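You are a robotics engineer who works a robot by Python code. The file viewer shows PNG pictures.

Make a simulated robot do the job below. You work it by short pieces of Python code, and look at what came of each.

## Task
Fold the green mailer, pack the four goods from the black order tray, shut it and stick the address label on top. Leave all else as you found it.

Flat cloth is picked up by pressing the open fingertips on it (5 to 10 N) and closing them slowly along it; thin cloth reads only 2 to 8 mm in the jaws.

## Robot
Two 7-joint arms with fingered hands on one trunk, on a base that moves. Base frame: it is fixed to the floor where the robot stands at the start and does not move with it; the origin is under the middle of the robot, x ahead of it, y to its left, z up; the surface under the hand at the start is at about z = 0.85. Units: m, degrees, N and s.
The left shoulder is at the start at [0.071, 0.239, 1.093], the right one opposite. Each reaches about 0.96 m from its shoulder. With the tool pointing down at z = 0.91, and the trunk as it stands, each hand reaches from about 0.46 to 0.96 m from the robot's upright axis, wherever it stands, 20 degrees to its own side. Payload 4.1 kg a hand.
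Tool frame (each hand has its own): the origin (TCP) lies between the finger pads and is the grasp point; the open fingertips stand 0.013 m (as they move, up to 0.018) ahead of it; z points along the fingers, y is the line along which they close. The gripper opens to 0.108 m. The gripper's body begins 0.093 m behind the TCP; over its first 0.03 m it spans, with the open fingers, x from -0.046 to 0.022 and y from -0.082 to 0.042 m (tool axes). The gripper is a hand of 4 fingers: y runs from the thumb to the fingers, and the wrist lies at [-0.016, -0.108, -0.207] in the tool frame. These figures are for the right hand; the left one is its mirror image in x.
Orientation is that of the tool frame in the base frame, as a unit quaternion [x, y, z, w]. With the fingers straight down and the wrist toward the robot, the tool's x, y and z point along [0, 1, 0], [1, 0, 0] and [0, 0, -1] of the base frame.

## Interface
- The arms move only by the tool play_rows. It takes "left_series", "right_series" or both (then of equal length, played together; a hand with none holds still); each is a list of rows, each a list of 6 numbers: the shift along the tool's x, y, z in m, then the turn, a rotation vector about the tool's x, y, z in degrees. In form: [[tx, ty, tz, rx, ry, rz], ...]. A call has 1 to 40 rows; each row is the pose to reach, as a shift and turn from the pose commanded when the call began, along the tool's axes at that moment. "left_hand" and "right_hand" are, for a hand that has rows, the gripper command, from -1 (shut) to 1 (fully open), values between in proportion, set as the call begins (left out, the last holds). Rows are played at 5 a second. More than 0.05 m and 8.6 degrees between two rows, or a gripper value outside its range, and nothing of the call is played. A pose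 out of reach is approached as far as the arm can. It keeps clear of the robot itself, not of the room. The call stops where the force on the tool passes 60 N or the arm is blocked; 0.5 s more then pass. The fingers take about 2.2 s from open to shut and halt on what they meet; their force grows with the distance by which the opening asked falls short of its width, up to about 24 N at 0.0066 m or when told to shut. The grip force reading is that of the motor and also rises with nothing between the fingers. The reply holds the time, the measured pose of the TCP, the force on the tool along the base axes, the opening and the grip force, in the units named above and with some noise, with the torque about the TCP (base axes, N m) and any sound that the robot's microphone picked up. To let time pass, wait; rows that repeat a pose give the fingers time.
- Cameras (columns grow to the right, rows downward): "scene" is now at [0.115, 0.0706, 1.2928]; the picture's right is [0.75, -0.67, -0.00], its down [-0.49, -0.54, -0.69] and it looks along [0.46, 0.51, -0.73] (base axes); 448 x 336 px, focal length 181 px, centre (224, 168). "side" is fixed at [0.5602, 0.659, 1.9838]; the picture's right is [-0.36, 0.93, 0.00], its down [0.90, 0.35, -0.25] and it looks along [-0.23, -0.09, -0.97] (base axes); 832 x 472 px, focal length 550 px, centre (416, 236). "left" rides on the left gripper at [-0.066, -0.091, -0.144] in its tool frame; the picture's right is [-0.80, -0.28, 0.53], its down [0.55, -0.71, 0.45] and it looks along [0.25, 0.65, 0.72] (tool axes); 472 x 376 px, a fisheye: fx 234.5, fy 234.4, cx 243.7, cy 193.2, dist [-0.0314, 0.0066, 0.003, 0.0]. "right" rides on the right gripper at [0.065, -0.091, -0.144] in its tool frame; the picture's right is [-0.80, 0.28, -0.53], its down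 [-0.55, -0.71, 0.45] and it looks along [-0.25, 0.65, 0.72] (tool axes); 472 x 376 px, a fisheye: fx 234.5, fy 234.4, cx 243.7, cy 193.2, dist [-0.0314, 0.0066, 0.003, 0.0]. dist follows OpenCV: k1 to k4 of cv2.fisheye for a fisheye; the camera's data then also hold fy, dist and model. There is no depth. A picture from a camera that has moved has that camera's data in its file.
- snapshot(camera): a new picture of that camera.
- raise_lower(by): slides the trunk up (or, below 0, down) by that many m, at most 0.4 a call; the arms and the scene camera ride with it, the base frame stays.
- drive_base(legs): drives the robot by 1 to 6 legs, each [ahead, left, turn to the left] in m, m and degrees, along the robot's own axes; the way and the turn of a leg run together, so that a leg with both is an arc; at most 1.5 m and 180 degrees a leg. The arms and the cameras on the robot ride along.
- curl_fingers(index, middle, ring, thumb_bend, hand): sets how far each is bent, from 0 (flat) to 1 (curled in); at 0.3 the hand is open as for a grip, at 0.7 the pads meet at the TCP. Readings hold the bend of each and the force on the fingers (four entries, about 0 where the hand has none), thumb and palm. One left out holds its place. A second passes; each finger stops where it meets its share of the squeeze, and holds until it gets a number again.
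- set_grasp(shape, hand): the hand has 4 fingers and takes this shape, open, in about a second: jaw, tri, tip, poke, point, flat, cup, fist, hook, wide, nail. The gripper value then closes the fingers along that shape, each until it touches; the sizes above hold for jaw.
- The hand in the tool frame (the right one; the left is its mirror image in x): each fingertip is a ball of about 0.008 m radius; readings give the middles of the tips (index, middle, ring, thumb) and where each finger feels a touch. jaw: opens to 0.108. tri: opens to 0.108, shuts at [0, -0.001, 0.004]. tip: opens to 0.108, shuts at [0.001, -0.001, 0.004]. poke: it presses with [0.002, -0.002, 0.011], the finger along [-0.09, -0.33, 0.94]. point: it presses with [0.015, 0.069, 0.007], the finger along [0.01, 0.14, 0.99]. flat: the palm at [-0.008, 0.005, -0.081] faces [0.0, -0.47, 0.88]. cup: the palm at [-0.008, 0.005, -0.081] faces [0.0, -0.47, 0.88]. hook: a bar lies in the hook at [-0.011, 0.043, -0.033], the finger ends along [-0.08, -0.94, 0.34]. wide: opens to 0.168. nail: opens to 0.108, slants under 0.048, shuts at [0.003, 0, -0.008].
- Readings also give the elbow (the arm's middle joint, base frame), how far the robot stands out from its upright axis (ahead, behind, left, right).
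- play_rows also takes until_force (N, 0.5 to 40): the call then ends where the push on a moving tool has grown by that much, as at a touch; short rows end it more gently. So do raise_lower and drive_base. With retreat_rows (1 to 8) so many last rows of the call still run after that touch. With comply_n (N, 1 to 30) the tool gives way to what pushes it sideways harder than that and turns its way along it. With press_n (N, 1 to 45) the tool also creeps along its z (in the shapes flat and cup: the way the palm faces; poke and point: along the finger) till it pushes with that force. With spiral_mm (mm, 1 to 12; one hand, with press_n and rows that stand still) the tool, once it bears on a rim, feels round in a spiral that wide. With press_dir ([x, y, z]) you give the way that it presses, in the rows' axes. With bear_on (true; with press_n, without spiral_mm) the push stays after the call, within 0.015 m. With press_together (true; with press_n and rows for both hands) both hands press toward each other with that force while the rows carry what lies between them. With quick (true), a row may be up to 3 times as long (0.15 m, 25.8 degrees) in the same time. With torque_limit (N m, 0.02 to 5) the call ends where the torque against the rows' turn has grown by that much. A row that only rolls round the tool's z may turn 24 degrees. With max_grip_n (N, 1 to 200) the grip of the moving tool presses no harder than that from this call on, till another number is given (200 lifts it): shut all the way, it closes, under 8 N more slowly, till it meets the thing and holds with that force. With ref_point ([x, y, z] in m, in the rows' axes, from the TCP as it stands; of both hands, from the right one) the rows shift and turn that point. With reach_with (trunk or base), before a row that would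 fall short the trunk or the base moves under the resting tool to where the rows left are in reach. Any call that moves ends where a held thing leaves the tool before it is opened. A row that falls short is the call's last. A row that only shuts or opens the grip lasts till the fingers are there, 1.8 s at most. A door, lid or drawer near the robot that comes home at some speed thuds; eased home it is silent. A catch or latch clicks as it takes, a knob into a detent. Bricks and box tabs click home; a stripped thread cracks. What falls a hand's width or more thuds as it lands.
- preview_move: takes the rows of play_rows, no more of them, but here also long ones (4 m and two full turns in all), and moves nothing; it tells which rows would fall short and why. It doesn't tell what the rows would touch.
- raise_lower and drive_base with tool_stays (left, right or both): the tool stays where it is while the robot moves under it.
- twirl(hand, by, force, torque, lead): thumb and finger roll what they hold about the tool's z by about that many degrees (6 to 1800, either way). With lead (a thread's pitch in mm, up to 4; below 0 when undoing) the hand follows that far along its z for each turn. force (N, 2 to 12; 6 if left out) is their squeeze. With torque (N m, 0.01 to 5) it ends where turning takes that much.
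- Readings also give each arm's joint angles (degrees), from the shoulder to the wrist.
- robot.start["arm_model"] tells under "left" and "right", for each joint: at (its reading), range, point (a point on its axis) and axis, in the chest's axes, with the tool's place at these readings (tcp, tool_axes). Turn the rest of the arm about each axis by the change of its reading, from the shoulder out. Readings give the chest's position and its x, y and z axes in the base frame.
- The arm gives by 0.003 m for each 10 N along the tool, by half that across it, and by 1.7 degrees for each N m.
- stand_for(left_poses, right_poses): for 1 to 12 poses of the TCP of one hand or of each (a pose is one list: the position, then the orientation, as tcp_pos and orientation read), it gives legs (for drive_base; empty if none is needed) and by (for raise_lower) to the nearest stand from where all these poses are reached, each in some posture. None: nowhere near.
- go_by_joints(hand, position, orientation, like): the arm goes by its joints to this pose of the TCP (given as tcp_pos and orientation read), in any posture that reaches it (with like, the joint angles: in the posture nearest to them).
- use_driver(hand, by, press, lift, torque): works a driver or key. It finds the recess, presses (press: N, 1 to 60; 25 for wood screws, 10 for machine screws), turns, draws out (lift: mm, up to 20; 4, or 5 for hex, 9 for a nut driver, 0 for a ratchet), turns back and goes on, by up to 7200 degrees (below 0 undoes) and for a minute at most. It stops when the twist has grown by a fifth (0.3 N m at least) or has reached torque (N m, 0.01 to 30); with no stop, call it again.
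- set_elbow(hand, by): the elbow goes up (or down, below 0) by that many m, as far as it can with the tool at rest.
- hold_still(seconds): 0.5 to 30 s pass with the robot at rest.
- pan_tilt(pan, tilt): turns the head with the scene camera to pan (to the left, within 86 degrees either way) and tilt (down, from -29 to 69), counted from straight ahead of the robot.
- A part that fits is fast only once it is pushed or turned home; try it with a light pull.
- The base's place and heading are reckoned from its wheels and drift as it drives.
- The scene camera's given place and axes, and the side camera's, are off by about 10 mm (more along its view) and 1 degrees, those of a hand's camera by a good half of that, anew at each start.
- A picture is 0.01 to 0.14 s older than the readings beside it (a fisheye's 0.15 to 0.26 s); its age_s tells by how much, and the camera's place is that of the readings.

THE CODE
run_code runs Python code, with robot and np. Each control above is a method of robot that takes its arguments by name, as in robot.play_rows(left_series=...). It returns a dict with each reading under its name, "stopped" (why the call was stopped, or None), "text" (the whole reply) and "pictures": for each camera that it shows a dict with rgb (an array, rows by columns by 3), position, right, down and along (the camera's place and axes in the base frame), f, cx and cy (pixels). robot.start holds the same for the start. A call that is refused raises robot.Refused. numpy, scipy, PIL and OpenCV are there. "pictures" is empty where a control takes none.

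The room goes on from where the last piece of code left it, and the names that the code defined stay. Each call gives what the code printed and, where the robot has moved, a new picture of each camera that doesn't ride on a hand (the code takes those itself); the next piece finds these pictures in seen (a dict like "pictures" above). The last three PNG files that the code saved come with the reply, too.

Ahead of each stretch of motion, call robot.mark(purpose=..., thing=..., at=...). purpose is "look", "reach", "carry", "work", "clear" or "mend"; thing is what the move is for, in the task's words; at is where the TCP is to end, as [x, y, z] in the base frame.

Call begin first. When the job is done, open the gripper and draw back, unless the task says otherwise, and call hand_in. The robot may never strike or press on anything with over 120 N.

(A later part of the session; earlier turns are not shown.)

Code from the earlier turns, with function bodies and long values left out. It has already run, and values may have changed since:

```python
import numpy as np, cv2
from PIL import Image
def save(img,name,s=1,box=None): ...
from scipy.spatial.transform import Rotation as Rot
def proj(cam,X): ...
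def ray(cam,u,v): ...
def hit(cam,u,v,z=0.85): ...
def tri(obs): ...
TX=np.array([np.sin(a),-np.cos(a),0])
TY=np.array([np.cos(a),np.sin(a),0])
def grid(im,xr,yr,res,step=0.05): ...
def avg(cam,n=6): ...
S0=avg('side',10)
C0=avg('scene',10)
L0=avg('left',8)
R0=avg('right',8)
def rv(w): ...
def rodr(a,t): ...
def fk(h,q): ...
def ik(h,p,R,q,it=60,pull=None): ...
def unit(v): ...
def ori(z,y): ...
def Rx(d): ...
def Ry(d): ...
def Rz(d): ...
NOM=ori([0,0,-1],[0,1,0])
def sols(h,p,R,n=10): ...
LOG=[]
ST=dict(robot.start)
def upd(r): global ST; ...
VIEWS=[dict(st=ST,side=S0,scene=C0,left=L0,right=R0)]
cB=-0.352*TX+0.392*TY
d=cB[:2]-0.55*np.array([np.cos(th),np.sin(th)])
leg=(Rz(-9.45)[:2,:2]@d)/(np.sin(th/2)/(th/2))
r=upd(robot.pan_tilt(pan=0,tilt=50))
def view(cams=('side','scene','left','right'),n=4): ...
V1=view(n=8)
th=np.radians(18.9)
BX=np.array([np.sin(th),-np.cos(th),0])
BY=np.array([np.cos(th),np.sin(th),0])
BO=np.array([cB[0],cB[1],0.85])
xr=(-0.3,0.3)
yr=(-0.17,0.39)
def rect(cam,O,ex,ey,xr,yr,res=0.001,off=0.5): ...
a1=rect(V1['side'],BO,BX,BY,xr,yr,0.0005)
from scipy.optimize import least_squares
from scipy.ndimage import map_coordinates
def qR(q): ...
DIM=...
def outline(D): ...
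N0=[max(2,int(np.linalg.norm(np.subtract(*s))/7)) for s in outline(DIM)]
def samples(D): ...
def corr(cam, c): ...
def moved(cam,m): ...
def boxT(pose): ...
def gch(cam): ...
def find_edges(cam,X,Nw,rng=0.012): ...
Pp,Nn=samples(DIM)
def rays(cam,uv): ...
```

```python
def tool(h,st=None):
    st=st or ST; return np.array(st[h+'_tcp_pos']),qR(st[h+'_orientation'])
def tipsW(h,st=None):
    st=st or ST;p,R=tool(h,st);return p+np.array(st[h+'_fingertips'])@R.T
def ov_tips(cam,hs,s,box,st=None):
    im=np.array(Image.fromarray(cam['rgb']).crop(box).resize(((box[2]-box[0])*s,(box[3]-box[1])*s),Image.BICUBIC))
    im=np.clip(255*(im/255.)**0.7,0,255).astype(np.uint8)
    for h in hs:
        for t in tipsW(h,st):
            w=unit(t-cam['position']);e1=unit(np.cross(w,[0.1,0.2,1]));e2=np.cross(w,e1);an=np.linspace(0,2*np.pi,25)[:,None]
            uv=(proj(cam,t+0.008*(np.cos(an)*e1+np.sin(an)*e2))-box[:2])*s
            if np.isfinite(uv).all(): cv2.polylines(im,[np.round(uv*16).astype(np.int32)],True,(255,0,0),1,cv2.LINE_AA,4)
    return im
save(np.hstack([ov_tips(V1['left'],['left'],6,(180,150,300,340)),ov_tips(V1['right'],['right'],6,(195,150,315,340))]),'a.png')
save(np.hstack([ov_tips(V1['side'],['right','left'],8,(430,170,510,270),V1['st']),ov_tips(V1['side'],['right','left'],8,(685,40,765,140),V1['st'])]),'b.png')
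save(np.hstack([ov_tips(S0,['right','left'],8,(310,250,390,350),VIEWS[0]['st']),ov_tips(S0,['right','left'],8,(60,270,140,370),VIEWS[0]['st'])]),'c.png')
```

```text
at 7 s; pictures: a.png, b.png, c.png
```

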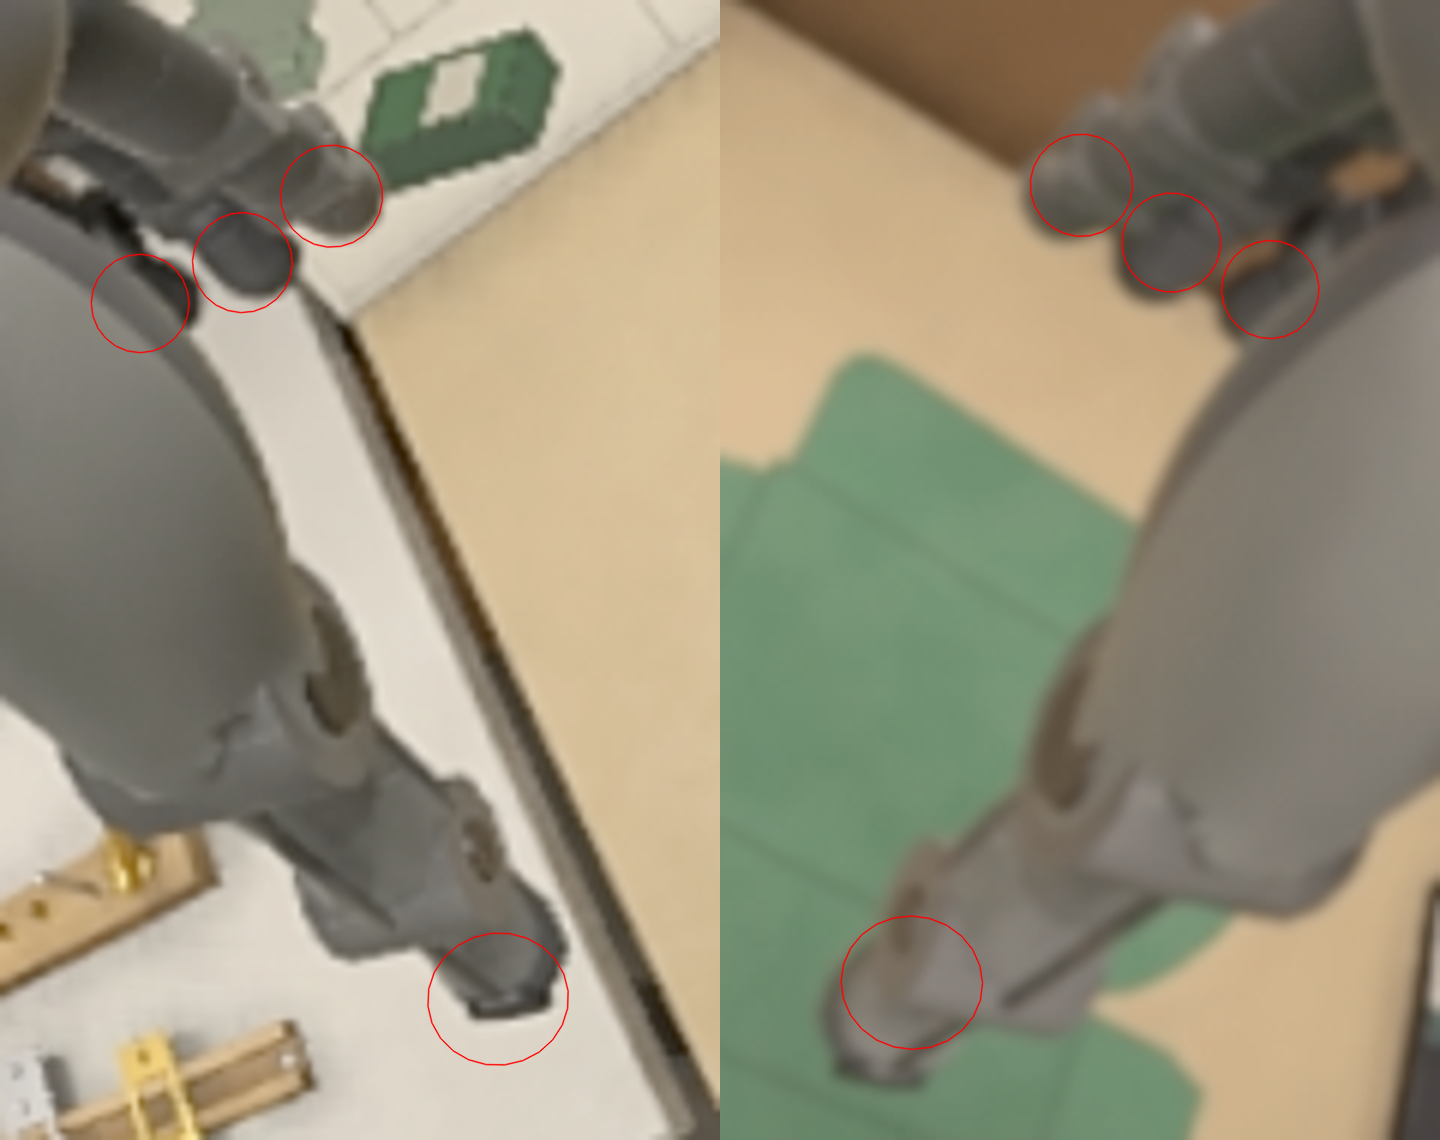

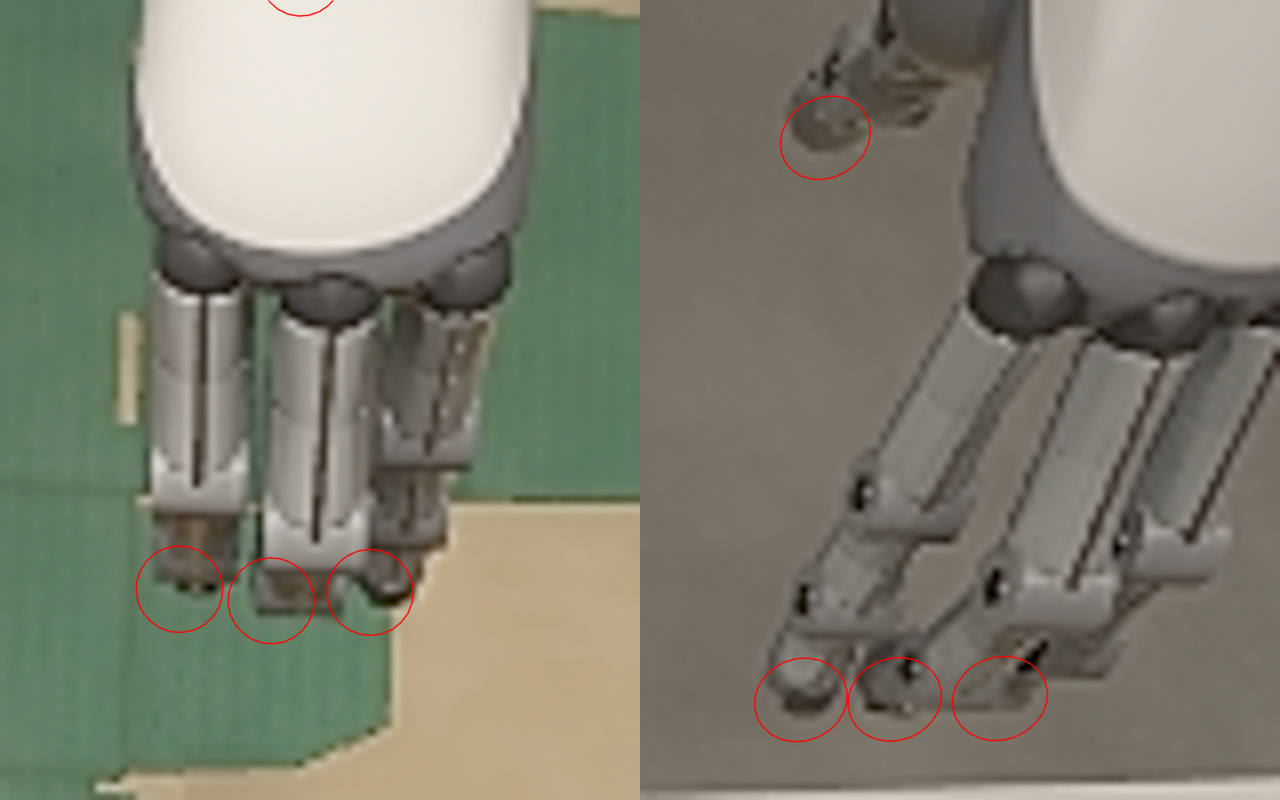

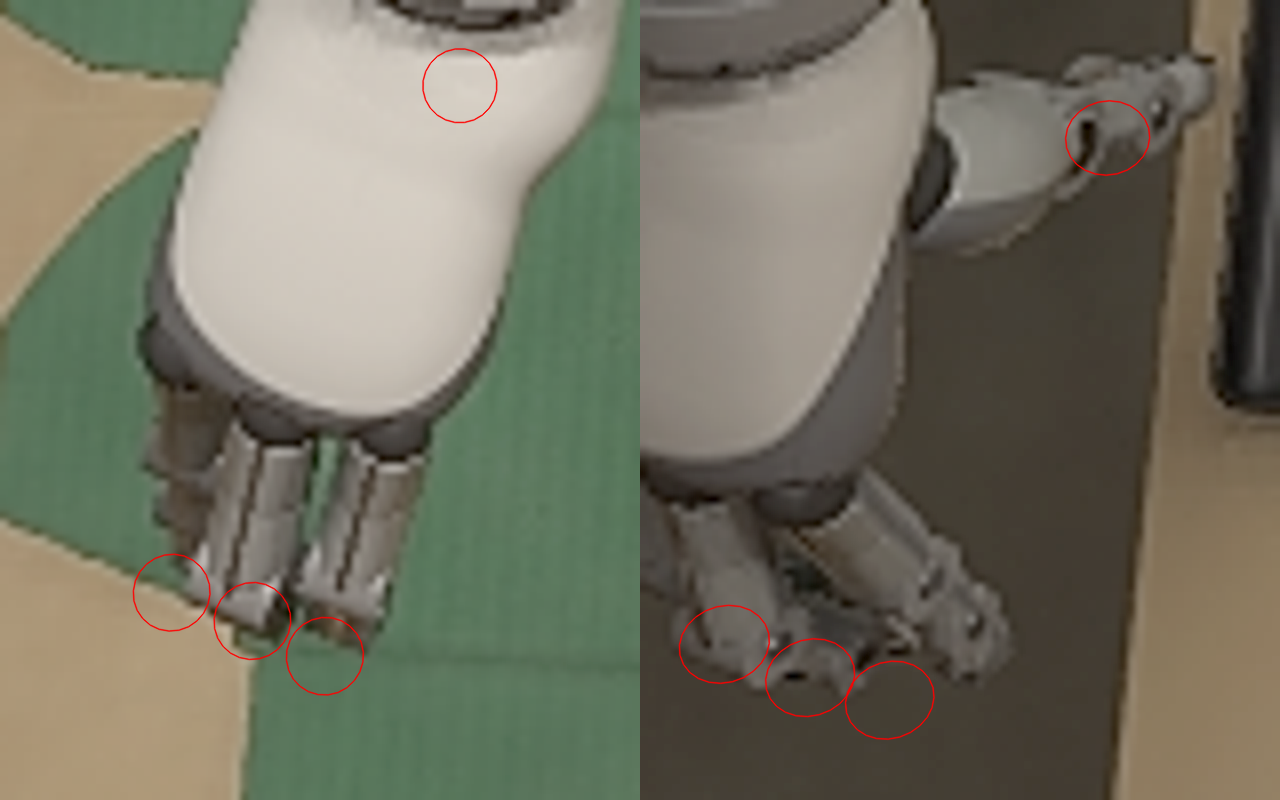

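```python
TIPOBS=[(1,'left','left',0,(180+335/6,150+186/6),.6),(1,'left','left',1,(180+251/6,150+250/6),.6),(1,'left','left',3,(180+507/6,150+955/6),1),
(1,'right','right',0,(195+350/6,150+194/6),.6),(1,'right','right',1,(195+445/6,150+256/6),.6),(1,'right','right',3,(195+162/6,150+1020/6),1),
(1,'side','right',0,(430+385/8,170+572/8),1.2),(1,'side','right',2,(430+197/8,170+560/8),1.2),(1,'side','left',3,(685+190/8,40+117/8),.8),(1,'side','left',0,(685+165/8,40+680/8),.8),
(0,'side','right',3,(60+543/8,270+88/8),.8),(0,'side','right',0,(60+330/8,270+645/8),1.2),(0,'side','left',0,(310+345/8,250+612/8),1.5)]
dk=['hb','hf','le','e2','e3','e1','lid','lw','w1','w2','w3','af','lf','hi','bi']
def getcam(vi,c,cal,m):
    cam=corr(VIEWS[vi][c],cal[c])
    return moved(cam,m) if (vi==0 and c!='side') else cam
def unpack(x):
    cal={c:x[6*i:6*i+6] for i,c in enumerate(('side','scene','left','right'))}
    D=dict(DIM);D.update({k:DIM[k]+x[31+i] for i,k in enumerate(dk)})
    return cal,x[24:27],x[27:31],D
FLAT=[0,1]
def resid(x):
    cal,m,pose,D=unpack(x);Pp,Nn=samples(D);o,R=boxT(pose);X=o+np.c_[Pp,0*Pp[:,0]]@R.T;T=np.c_[-Nn[:,1],Nn[:,0],0*Nn[:,0]]@R.T;out=[]
    for vi in FLAT:
        for c in cal:
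            E=VIEWS[vi].get(c+'_E')
            if not E or (vi==0 and c=='side'): continue
            cam=getcam(vi,c,cal,m);idx=[e[0] for e in E];uv=np.array([e[1] for e in E])
            u=proj(cam,X[idx]);t=proj(cam,X[idx]+1e-3*T[idx])-u;t/=np.linalg.norm(t,axis=1)[:,None]
            out.append(((uv-u)[:,0]*t[:,1]-(uv-u)[:,1]*t[:,0])/0.6)
    for vi,c,h,k,uv,sg in TIPOBS:
        X1=tipsW(h,VIEWS[vi]['st'])[k]
        if vi==0: X1=Rz(m[2])@(X1-BO)+BO+[m[0]/1000,m[1]/1000,0]
        out.append((proj(getcam(vi,c,cal,m),X1)-uv)/sg)
    for c in cal: out.append(cal[c]/(np.array([.7,.7,.7,7,7,12])*(1 if c in('side','scene') else .6)))
    out+=[m/np.array([8,8,.7]),[(pose[3]-1.5)/4],x[31:]/2]
    return np.concatenate(out)
s=least_squares(resid,np.zeros(31+len(dk)),loss='soft_l1')
cal,m,pose,D=unpack(s.x);sd=np.sqrt(np.diag(np.linalg.inv(s.jac.T@s.jac)))
for c in cal: print(c,cal[c].round(2))
print('odo',m.round(2),'pose',pose.round(2),sd[27:31].round(2));print({k:round(float(v),1) for k,v in D.items()});print(np.median(abs(s.fun)),s.fun[-70:-44].round(1))
```

```text
side [-0.52 -0.33  0.14  0.41 -3.19 -9.97]
scene [-0.38  0.    0.8   0.69 -5.39 -7.01]
left [ 0.24  0.06 -0.02 -0.89  2.45 -9.71]
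right [-0.04 -1.22  0.13  6.13 -2.31  3.49]
odo [-1.48  0.49 -0.17] pose [-3.31  2.47 -0.96 -0.12] [0.73 0.79 0.1  1.46]
{'a': 110.5, 'b': 74.0, 'hb': 77.7, 'hf': 78.0, 'ae': 109.0, 'le': 70.7, 'e0': 4.0, 'e1': 76.1, 'e2': 72.8, 'e3': 59.9, 'ec': 46.0, 'lid': 144.8, 'al': 102.0, 'lw': 68.9, 'w1': 64.0, 'w2': 114.0, 'w3': 138.9, 'af': 97.4, 'lf': 71.8, 'rf': 20.0, 'ho': 78.0, 'sp': 6.0, 'hi': 79.4, 'bi': 69.1, 'bo': 74.0}
0.16138197975973195 [  0.5   0.6   0.9   0.1   0.9  -1.5  -1.    0.6   0.9  -0.   -0.3   0.3
  -1.5   0.2  -0.5   0.2   0.5   0.4  -0.3   0.1  -0.6  -2.3   1.9  -1.2
   0.8 -11.6]
at 7 s; pictures: none, as the robot has not moved
```

```python
from scipy.interpolate import PchipInterpolator, CubicSpline
from scipy.spatial.transform import RotationSpline, Slerp
CAL=cal; ODO0=m
WO,WR=boxT([pose[0],pose[1],pose[2],0]); WO[2]=0.85
def toB(p): return WO+np.asarray(p,float)@WR.T/1000
def toW(p): return (np.asarray(p,float)-WO)@WR*1000
def cur(h):
    p,R=tool(h); return toW(p),WR.T@R
def tips(h): return toW(tipsW(h))
def cc(V,c): return corr(V[c],CAL[c])
CMD={}
def sync(*hs):
    for h in hs or('left','right'): CMD[h]=cur(h)
sync()
def ang(A,B): return np.degrees(Rot.from_matrix(A.T@B).magnitude())
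def path(h,wps,v=40,w=7.5,n=None,start=None,ease=True):
    """smooth path from the commanded pose through waypoints (mm, R); v mm and w deg per row at most"""
    W=[start or CMD[h]]
    for p,R in wps: W.append((np.array(W[-1][0] if p is None else p,float),W[-1][1] if R is None else R))
    d=[max(np.linalg.norm(b[0]-a[0])/v,ang(a[1],b[1])/w,1e-3) for a,b in zip(W,W[1:])]
    t=np.r_[0,np.cumsum(d)];fp=PchipInterpolator(t,np.array([x[0] for x in W]));fr=Slerp(t,Rot.from_matrix([x[1] for x in W]))
    tt=np.linspace(0,t[-1],400);Pq=fp(tt);Rq=fr(tt)
    ds=np.maximum(np.linalg.norm(np.diff(Pq,axis=0),axis=1)/v,np.degrees((Rq[:-1].inv()*Rq[1:]).magnitude())/w)+1e-9;s=np.r_[0,np.cumsum(ds)]
    if n is None: n=int(np.ceil(s[-1]+(1.5 if ease and s[-1]>1.5 else 0)))
    n=max(n,1);k=np.ones(n)
    if ease and n>=4: k[0]=.55;k[-1]=.3;k[-2]=.75
    u=np.clip(np.interp(np.cumsum(k)/k.sum()*s[-1],s,tt),0,t[-1])
    return [(fp(x),fr(x).as_matrix()) for x in u]
def rows(h,poses):
    p0,R0=CMD[h];return [[float(x) for x in np.r_[R0.T@(p-p0)/1000,np.degrees(Rot.from_matrix(R0.T@R).as_rotvec())]] for p,R in poses]
def gv(mm): return float(np.clip(mm/54-1,-1,1))
def show(hs=('left','right'),r=None):
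    if r is not None:
        if r.get('stopped'): print('STOPPED:',r['stopped'])
        for ln in r['text'].split('\n'):
            if not ln.startswith(('left_','right_','trunk travel','robot x','stands out','chest ','head pan')) or 'touch' in ln: print('  |',ln)
    for h in hs:
        p,R=cur(h);print(h,'p',p.round(1),'dcmd',(p-CMD[h][0]).round(1),round(ang(R,CMD[h][1]),1),'F',(np.array(ST[h+'_force'])@WR).round(1),'w',round(ST[h+'_grip_width']*1000,1),'ff',ST[h+'_finger forces'],'q',np.round(ST[h+'_joint angles']).astype(int).tolist())
        print('   tips',tips(h).round(1).tolist())
def play(left=None,right=None,lg=None,rg=None,quiet=False,**kw):
    P_={h:list(x) for h,x in(('left',left),('right',right)) if x is not None};n=max(len(x) for x in P_.values())
    for x in P_.values(): x+= [x[-1]]*(n-len(x))
    for i in range(0,n,40):
        a={h+'_series':rows(h,x[i:i+40]) for h,x in P_.items()}
        if lg is not None: a['left_hand']=gv(lg)
        if rg is not None: a['right_hand']=gv(rg)
        r=upd(robot.play_rows(**a,**kw))
        for h,x in P_.items(): CMD[h]=x[i:i+40][-1]
        if r['stopped'] or 'press_n' in kw or 'comply_n' in kw:
            for h in P_: 
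                p,R=cur(h);F=R.T@(np.array(ST[h+'_force'])@WR);CMD[h]=(p-(R@(F*[.15,.15,.3]) if np.linalg.norm(F)>2.5 else 0),R)
            if r['stopped']: break
    if not quiet: show(tuple(P_),r)
    return r
def prev(left=None,right=None):
    P_={h:list(x) for h,x in(('left',left),('right',right)) if x is not None};n=max(len(x) for x in P_.values())
    for x in P_.values(): x+= [x[-1]]*(n-len(x))
    st=int(np.ceil(n/40))
    r=robot.preview_move(**{h+'_series':rows(h,x[::-1][::st][::-1]) for h,x in P_.items()});print(r['text'])
def mark(purpose,thing,p): robot.mark(purpose=purpose,thing=thing,at=[round(float(x),4) for x in toB(p)])
def chest():
    U,_,Vt=np.linalg.svd(np.array(ST['chest axes']).T);return np.array(ST['chest position']),U@Vt
def ikW(h,p,R,q=None):
    c,A=chest();return ik(h,A.T@(toB(p)-c),A.T@WR@R,ST[h+'_joint angles'] if q is None else q)
def armW(h,q):
    c,A=chest();p,R,pts,axs=fk(h,q);return toW(c+pts@A.T)
def simq(h,poses,q=None,every=3):
    q=ST[h+'_joint angles'] if q is None else q
    for i,(p,R) in enumerate(poses):
        q,e=ikW(h,p,R,q)
        if i%every==0 or i==len(poses)-1 or e>1e-3: print(i,q.round().astype(int).tolist(),'elbow',armW(h,q)[3].round(),'MISS %.1f'%(e*1000) if e>1e-3 else '')
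    return q
def goj(h,p,R,like=None):
    a=dict(hand=h,position=toB(p).tolist(),orientation=Rot.from_matrix(WR@R).as_quat().tolist())
    if like is not None: a['like']=[float(x) for x in like]
    r=upd(robot.go_by_joints(**a));sync(h);show((h,),r);return r
show()
Rf=lambda ph: Rx(ph)@Ry(25)@NOM
q,e=ikW('right',[85,-200,60],Rf(50),[30,45,-50,100,60,-30,20]);print(q.round(),e,armW('right',q).round())
simq('right',[([75,-135,0],Rf(60)),([75,-120,45],Rf(40)),([75,-74,65],Rf(20)),([75,-40,55],Rf(0))],q,1)
RL=Rz(-90)@NOM
simq('left',path('left',[([-35,10,120],RL),([-35,10,30],RL)]))
```

```text
left p [-501.6  -92.2  352.6] dcmd [0. 0. 0.] 0.0 F [-0.4  0.6 -0.2] w 107.8 ff [0.1, 0.1, 0.1, 0.0, 0.0, 0.0] q [3, 80, 34, 129, 83, -95, 34]
   tips [[-494.4, -30.4, 348.0], [-512.6, -31.5, 348.1], [-530.3, -30.4, 352.7], [-507.3, -153.1, 350.7]]
right p [-135.4  113.7  342.7] dcmd [0. 0. 0.] 0.0 F [0.5 0.4 0.7] w 107.6 ff [0.0, 0.0, 0.0, 0.0, 0.0, 0.0] q [103, 22, -65, 70, -115, 89, -113]
   tips [[-145.0, 174.1, 339.1], [-126.7, 176.5, 338.4], [-109.3, 176.5, 343.4], [-128.1, 52.7, 340.8]]
[-46.   6. -37. 133. -30.  -0.  30.] 6.23099687430907e-06 [[ 174. -474.  393.]
 [ 246. -488.  399.]
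 [ 251. -569.  318.]
 [ 248. -737.  107.]
 [ 204. -641.   77.]
 [ 187. -408.   93.]
 [ 169. -356.   93.]]
0 [-36, -1, -28, 113, -26, 18, 25] elbow [ 212. -672.   63.] 
1 [-27, 9, -37, 131, -27, -25, 39] elbow [ 280. -630.   42.] 
2 [-6, 12, -36, 138, -10, -66, 43] elbow [ 308. -487.   14.] 
3 [9, 10, -28, 132, 9, -91, 48] elbow [ 296. -383.   22.] 
0 [5, 82, 30, 130, 83, -92, 35] elbow [-612. -448.  356.] 
3 [24, 88, 5, 137, 87, -81, 40] elbow [-608. -401.  404.] 
6 [47, 75, -19, 139, 82, -83, 40] elbow [-573. -298.  374.] 
9 [54, 59, -32, 135, 75, -82, 31] elbow [-509. -214.  325.] 
12 [55, 46, -42, 125, 75, -76, 9] elbow [-448. -174.  279.] 
15 [53, 40, -48, 113, 82, -72, -19] elbow [-417. -169.  245.] 
18 [47, 38, -52, 108, 76, -67, -25] elbow [-410. -189.  205.]
at 7 s; pictures: none, as the robot has not moved
```

```python
def solsW(h,p,R,n=30):
    c,A=chest();S=sols(h,A.T@(toB(p)-c),A.T@WR@R,n);return [x[1] for x in S]
pp=np.array([110,-160,130.])
for q in sorted(solsW('right',pp,Rf(50),40),key=lambda q:q[1]): print(q.round().astype(int).tolist(),armW('right',q)[3].round())
```

```text
[-43, -21, -2, 137, -109, 44, 114] [  95. -672.   98.]
[-43, -19, -3, 137, -110, 42, 115] [ 106. -675.   94.]
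[-39, -3, -8, 138, -116, 28, 130] [ 207. -688.   73.]
[-39, -2, -8, 138, -117, 27, 131] [ 213. -688.   72.]
[-37, 4, -10, 139, -124, 22, 143] [ 259. -684.   68.]
[-33, 16, -37, 142, -37, -19, 46] [ 322. -669.   68.]
[-33, 16, -37, 142, -37, -19, 46] [ 322. -669.   68.]
[-33, 16, -37, 142, -37, -19, 46] [ 323. -669.   68.]
[-33, 16, -37, 142, -37, -19, 46] [ 323. -669.   68.]
[-32, 17, -37, 142, -39, -19, 49] [ 328. -666.   68.]
[-32, 17, -37, 141, -40, -19, 50] [ 331. -665.   68.]
[-32, 18, -37, 141, -43, -19, 53] [ 338. -662.   68.]
[-32, 18, -37, 141, -43, -19, 54] [ 338. -662.   68.]
[-31, 20, -38, 140, -48, -20, 60] [ 352. -655.   69.]
[-30, 21, -38, 140, -49, -20, 61] [ 355. -654.   69.]
[-29, 24, -38, 139, -54, -22, 69] [ 375. -643.   71.]
[-29, 24, -39, 139, -55, -22, 70] [ 376. -643.   71.]
[-27, 26, -39, 139, -59, -23, 75] [ 393. -633.   73.]
[-27, 27, -40, 139, -60, -24, 77] [ 397. -629.   74.]
[-26, 28, -40, 139, -60, -24, 78] [ 402. -626.   74.]
[-25, 30, -41, 139, -63, -27, 83] [ 418. -615.   77.]
[-25, 30, -41, 139, -63, -27, 83] [ 418. -614.   78.]
[-25, 30, -41, 139, -63, -27, 83] [ 418. -614.   78.]
[-21, 35, -44, 138, -67, -32, 90] [ 447. -590.   85.]
[-20, 37, -46, 138, -68, -34, 92] [ 458. -579.   88.]
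[-19, 38, -46, 138, -69, -34, 93] [ 461. -575.   90.]
[-19, 38, -47, 138, -69, -35, 93] [ 463. -573.   90.]
[-12, 44, -54, 138, -71, -43, 100] [ 497. -529.  106.]
[-12, 45, -54, 138, -71, -44, 100] [ 498. -527.  107.]
[-9, 47, -58, 138, -72, -48, 102] [ 511. -505.  115.]
[-4, 50, -63, 139, -72, -53, 105] [ 523. -478.  125.]
[0, 52, -68, 139, -73, -57, 107] [ 532. -452.  136.]
[5, 54, -73, 139, -73, -61, 109] [ 538. -427.  146.]
at 7 s; pictures: none, as the robot has not moved
```

```python
Rf=lambda ph: Rx(ph)@Ry(35)@NOM
pp=np.array([100,-185,75.])
q,e=ikW('right',pp,Rf(55),[-25,28,-40,135,-50,-20,60]);print(q.round(),e,armW('right',q).round())
mark('reach','front wall of the green mailer',pp)
goj('right',pp,Rf(55),q)
```

```text
[-40.  10. -25. 126. -51.  15.  66.] 9.050437062435377e-07 [[ 174. -474.  393.]
 [ 246. -486.  398.]
 [ 260. -560.  310.]
 [ 284. -707.   86.]
 [ 252. -609.   47.]
 [ 232. -378.   78.]
 [ 207. -330.   85.]]
  | time: 12.6
right p [  99.1 -185.    74.6] dcmd [0. 0. 0.] 0.0 F [0.1 0.4 0.2] w 107.7 ff [0.0, 0.1, 0.0, 0.0, 0.0, 0.0] q [-40, 11, -26, 127, -48, 15, 64]
   tips [[90.3, -151.8, 125.3], [104.9, -141.6, 120.7], [122.0, -136.9, 117.0], [103.0, -215.9, 21.6]]
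at 13 s; pictures: scene, side
```

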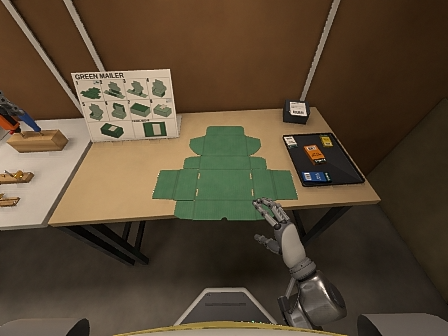

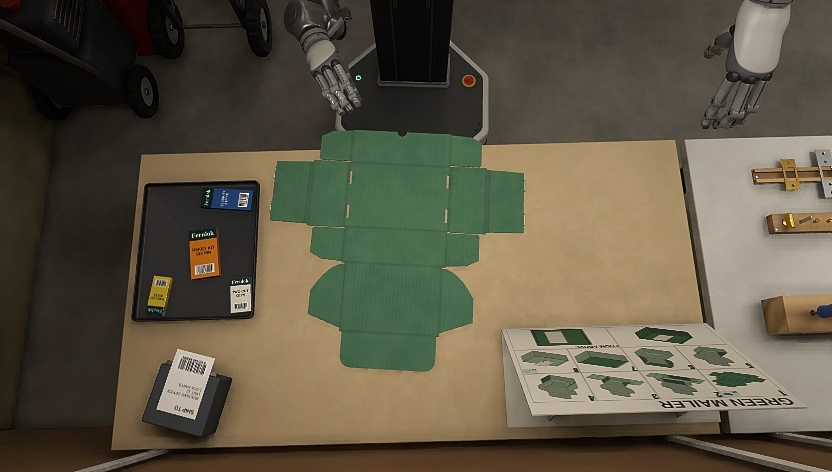

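```python
V2=view(n=6)
RL=Ry(-1)@Rz(-90)@NOM
pl=path('left',[([-200,0,190],Rz(-60)@NOM),([-35,10,26],RL)])
pr=path('right',[([76,-178,14],Rf(60)),([75,-126,2],Rf(60))],v=10,w=3)
print(len(pl),len(pr)); prev(left=pl,right=pr)
save(V2['right']['rgb'],'r.png',2.5)
```

```text
17 14
every row is in reach
left fingertips at the last pose, as now bent (base frame): [[0.234, 0.455, 0.876], [0.252, 0.461, 0.876], [0.27, 0.465, 0.88], [0.212, 0.576, 0.875]]
right fingertips at the last pose, as now bent (base frame): [[0.153, 0.388, 0.906], [0.168, 0.376, 0.902], [0.179, 0.362, 0.898], [0.106, 0.358, 0.797]]
at 13 s; pictures: scene, side, r.png
```

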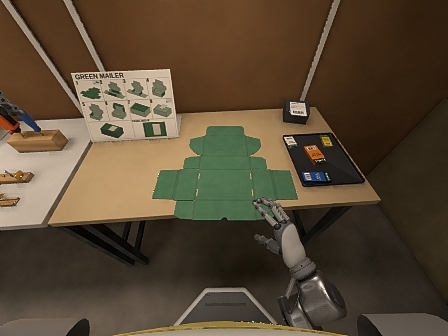

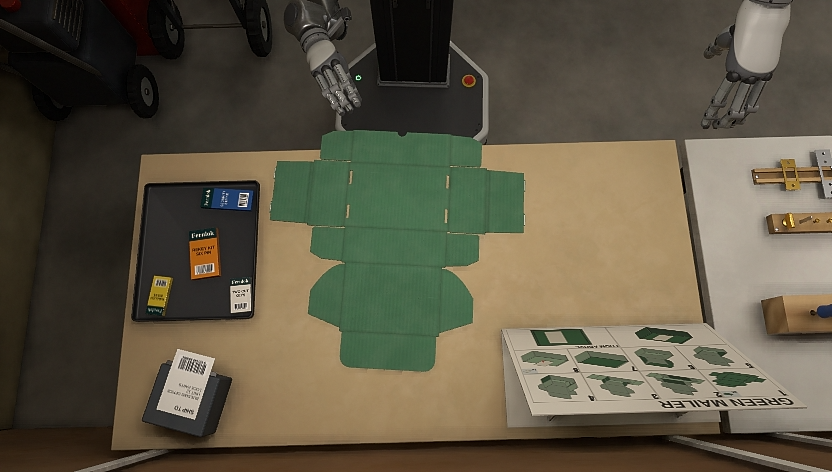

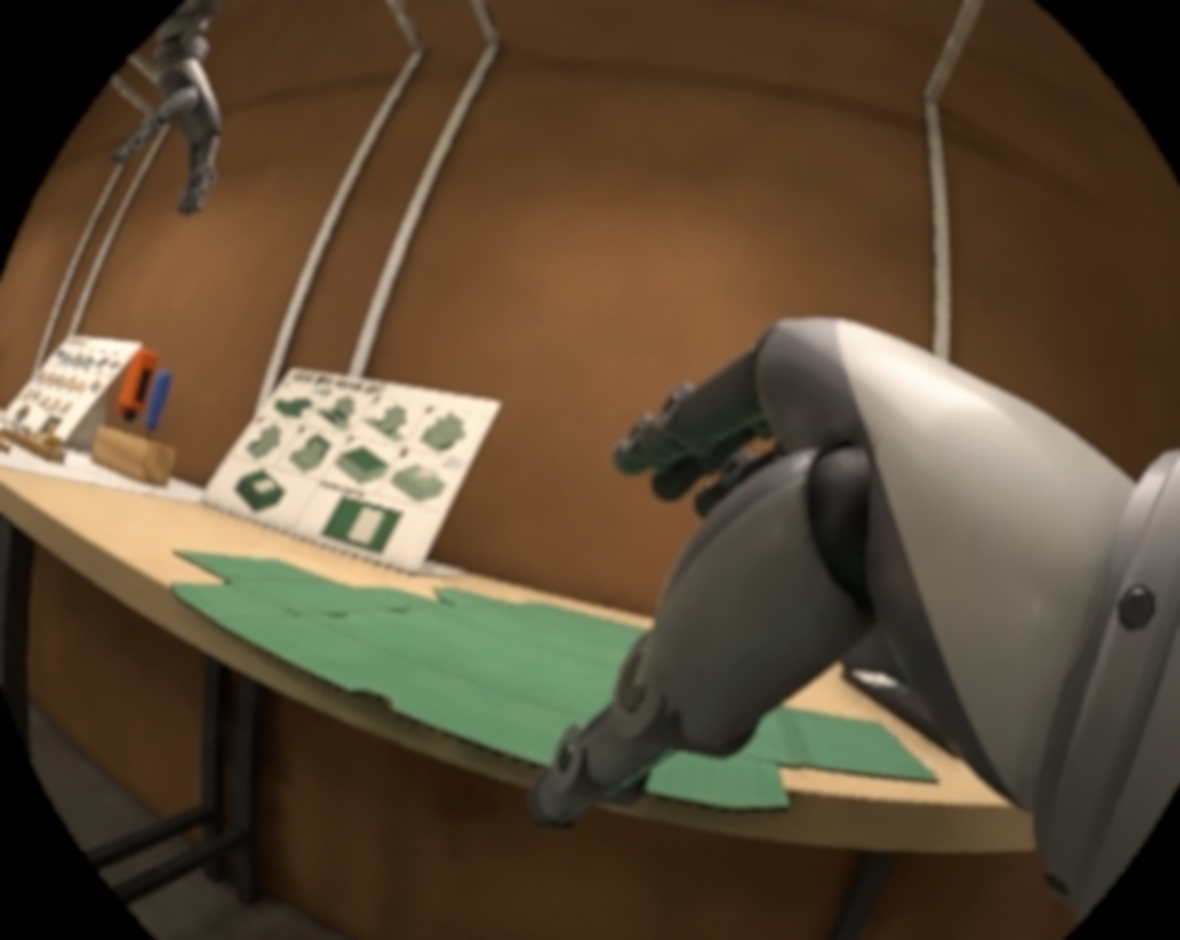

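```python
mark('reach','base and front wall of the green mailer',[-35,10,13])
play(left=pl,right=pr,lg=86,rg=56)
mark('work','hold the base of the green mailer down',[-35,10,12])
r=play(left=path('left',[([-35,10,4],RL)],v=3,ease=False),until_force=10)
print(r['text'])
```

```text
| time: 17.1
  | left joints allow a turn about the tool's z of: [170.0, -120.0]
  | right joints allow a turn about the tool's z of: [10.0, -220.0]
left p [-34.1   8.9  29.5] dcmd [ 0.9 -1.1  3.5] 0.3 F [-0.1  0.   0.3] w 83.9 ff [0.0, 0.1, 0.0, 0.0, 0.0, 0.0] q [42, 34, -46, 109, 74, -72, -27]
   tips [[17.6, -0.7, 25.9], [17.3, 18.7, 25.9], [16.3, 35.6, 30.5], [-85.1, 15.1, 26.2]]
right p [  77.3 -125.4    3.4] dcmd [2.3 0.6 1.4] 0.4 F [ 0.4  0.1 -0.4] w 55.8 ff [0.0, 0.0, 0.0, 0.0, 0.1, 0.0] q [-31, 0, -21, 107, -42, 28, 51]
   tips [[67.9, -109.3, 34.7], [83.0, -99.9, 30.2], [98.7, -94.1, 27.4], [77.8, -139.8, -28.9]]
STOPPED: stopped in row 8 (left hand): the force on the tool changed by as much as was asked; the commanded pose now lies on the row's line, as far along as the tool got
  | time: 19.4
  | left_touch: [-, -, -, [0.0012, -0.0562, 0.0119]]
  | left joints allow a turn about the tool's z of: [170.0, -130.0]
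  | stopped in row 8 (left hand): the force on the tool changed by as much as was asked; the commanded pose now lies on the row's line, as far along as the tool got
left p [-35.1   9.8  16.6] dcmd [0. 0. 0.] 0.0 F [-0.3  1.4  1.3] w 87.8 ff [0.1, 0.3, 0.1, 0.0, 1.5, 0.0] q [42, 34, -47, 107, 73, -71, -28]
   tips [[16.6, 0.2, 12.9], [16.3, 19.6, 12.7], [15.3, 36.5, 17.5], [-85.9, 16.0, 13.0]]
time: 19.4
left_tcp_pos: [0.2239, 0.5171, 0.8666]
left_orientation: [0.988, 0.155, 0.003, 0.009]
left_force: [1.2, 0.7, 1.3]
left_moment: [0.07, 0.03, -0.03]
left_grip_width: 0.0878
left_finger_force: 0.0
left_shape: jaw
left_bend: [0.38, 0.38, 0.38, 0.37]
left_finger forces: [0.1, 0.3, 0.1, 0.0, 1.5, 0.0]
left_fingertips: [[-0.0095, 0.0516, 0.0046], [0.0099, 0.0513, 0.0049], [0.0268, 0.0503, 0.0001], [0.0061, -0.0509, 0.0027]]
left_touch: [-, -, -, [0.0012, -0.0562, 0.0119]]
left_joint angles: [41.7, 33.6, -46.7, 107.4, 72.6, -71.0, -28.2]
left_elbow: [-0.0943, 0.7968, 1.0197]
right_tcp_pos: [0.1299, 0.3685, 0.8534]
right_orientation: [0.364, 0.756, 0.539, 0.072]
right_force: [0.0, -1.2, 0.0]
right_moment: [0.02, 0.02, 0.01]
right_grip_width: 0.0558
right_finger_force: 0.0
right_shape: jaw
right_bend: [0.49, 0.49, 0.49, 0.49]
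right_finger forces: [0.0, 0.1, 0.0, 0.0, 0.0, 0.0]
right_fingertips: [[0.0086, 0.0351, 0.004], [-0.0097, 0.0359, 0.004], [-0.0263, 0.0364, 0.0003], [-0.0025, -0.0352, 0.0026]]
right_joint angles: [-31.3, 0.1, -20.8, 107.3, -42.5, 27.7, 51.2]
right_elbow: [-0.3187, 0.0639, 0.8999]
left joints allow a turn about the tool's z of: [170.0, -130.0]
trunk travel left (down, up): [-0.751, 0.189]
robot x, y, heading: [-0.2969, 0.3061, 19.1]
stands out: [0.625, 0.289, 0.476, 0.306]
chest position: [-0.2909, 0.3053, 1.2454]
chest axes: [[0.9448, 0.3275, -0.0021], [-0.3275, 0.9448, -0.0003], [0.0019, 0.001, 1.0]]
head pan, tilt: [0.0, 50.0]
stopped in row 8 (left hand): the force on the tool changed by as much as was asked; the commanded pose now lies on the row's line, as far along as the tool got
at 19 s; pictures: scene, side
```

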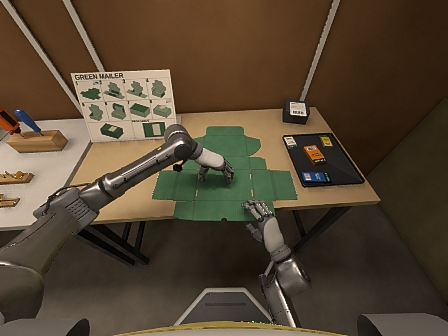

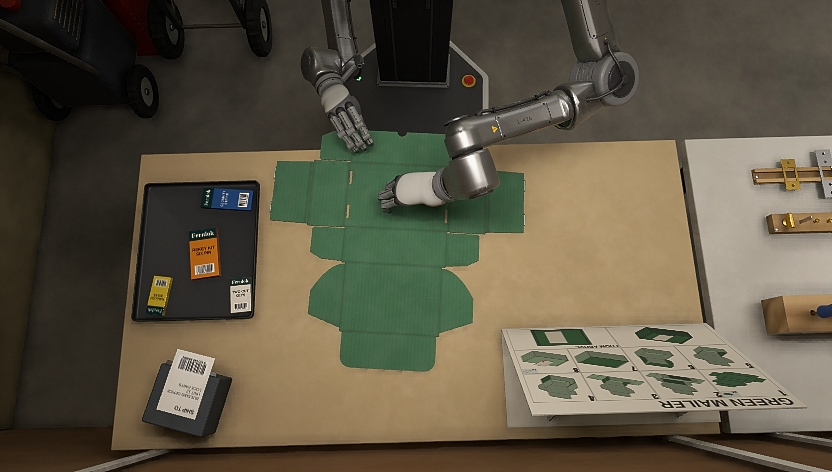

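```python
def touches(h,r=None):
    t=(r or ST).get(h+'_touch');p,R=cur(h)
    return [None if (x is None or isinstance(x,str)) else (p+R@np.array(x)*1000).round(1) for x in t] if t else None
print(r['left_touch'],touches('left',r))
r=play(left=[CMD['left']]*3,press_n=15,bear_on=True)
print(touches('left',r))
```

```text
[None, None, None, [0.0012, -0.0562, 0.0119]] [None, None, None, array([-91. ,  11.1,   3.7])]
  | time: 20.5
  | left_touch: [-, [0.0095, 0.0514, 0.0131], -, [0.0019, -0.056, 0.011]]
  | left joints allow a turn about the tool's z of: [170.0, -130.0]
left p [-34.4  10.6  16.1] dcmd [ 0.3 -0.2  4.9] 0.0 F [ 1.9 -0.9 16.3] w 85.8 ff [0.0, 4.0, 0.0, 0.0, 11.8, 0.1] q [42, 34, -47, 107, 72, -71, -28]
   tips [[17.3, 1.3, 12.0], [17.0, 20.3, 13.3], [15.9, 37.5, 16.9], [-85.3, 16.6, 12.9]]
[None, array([17.2, 20.4,  3.7]), None, array([-90.2,  12.5,   4.4])]
at 20 s; pictures: scene, side
```

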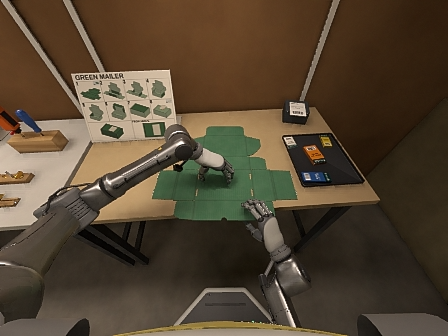

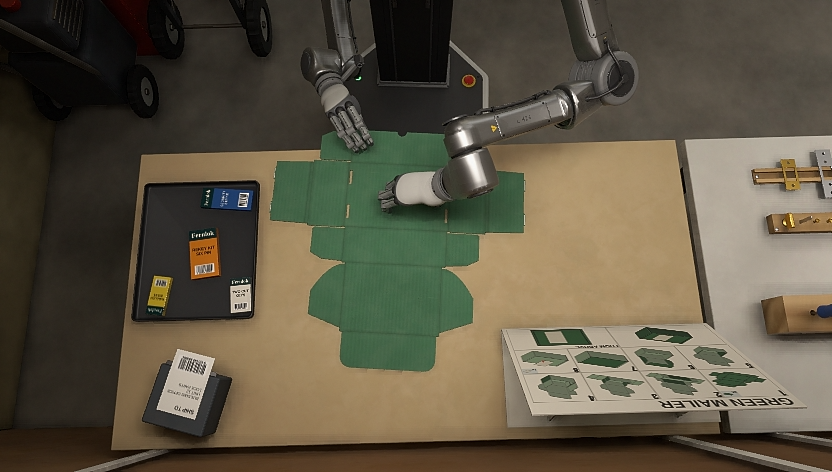

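```python
WO[2]+=0.0024
for h in CMD: CMD[h]=(CMD[h][0]-[0,0,2.4],CMD[h][1])
def fw(th,r=60,off=9,tt=(-1,-21,2.6),x=75):
    t=np.radians(th);R=Rf(60-th*0.5)
    return np.array([x,-74,1])+r*np.array([0,-np.cos(t),np.sin(t)])+off*np.array([0,-np.sin(t),-np.cos(t)])-R@np.array(tt),R
pr=path('right',[fw(t) for t in range(0,121,10)],v=9,w=5)
print(len(pr));mark('work','fold the front wall of the green mailer',pr[-1][0])
r=play(right=pr+[pr[-1]]*2,rg=26);print(touches('right',r));show(('left',))
V=view(('left','right'),2)
save(np.hstack([V['left']['rgb'],V['right']['rgb']]),'a.png',1.8)
```

```text
18
  | time: 25.0
  | left_touch: [-, [0.009, 0.0527, 0.0126], -, [0.0022, -0.0567, 0.0109]]
  | right_touch: [-, -, -, [-0.0022, -0.0134, 0.0052]]
  | right joints allow a turn about the tool's z of: [90.0, -340.0]
right p [ 77.3 -32.8  62.6] dcmd [ 1.6 -2.   2.4] 0.2 F [-1.2 -2.4 -0.2] w 26.9 ff [0.0, 0.1, 0.0, 0.0, 2.5, 0.0] q [18, 41, -45, 134, 18, -67, 82]
   tips [[67.9, -11.7, 64.1], [83.8, -11.6, 53.1], [98.9, -12.5, 47.5], [76.6, -54.0, 59.6]]
[None, None, None, array([ 76.1, -46.2,  57.1])]
left p [-33.9  11.   13.8] dcmd [0.7 0.2 5. ] 0.4 F [ 0.6  2.  14.9] w 84.9 ff [0.0, 5.8, 0.0, 0.1, 9.0, 0.0] q [42, 34, -47, 108, 72, -71, -28]
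   tips [[17.7, 1.4, 10.0], [17.5, 20.4, 11.3], [16.4, 37.7, 14.9], [-84.9, 17.7, 10.6]]
at 25 s; pictures: scene, side, a.png
```

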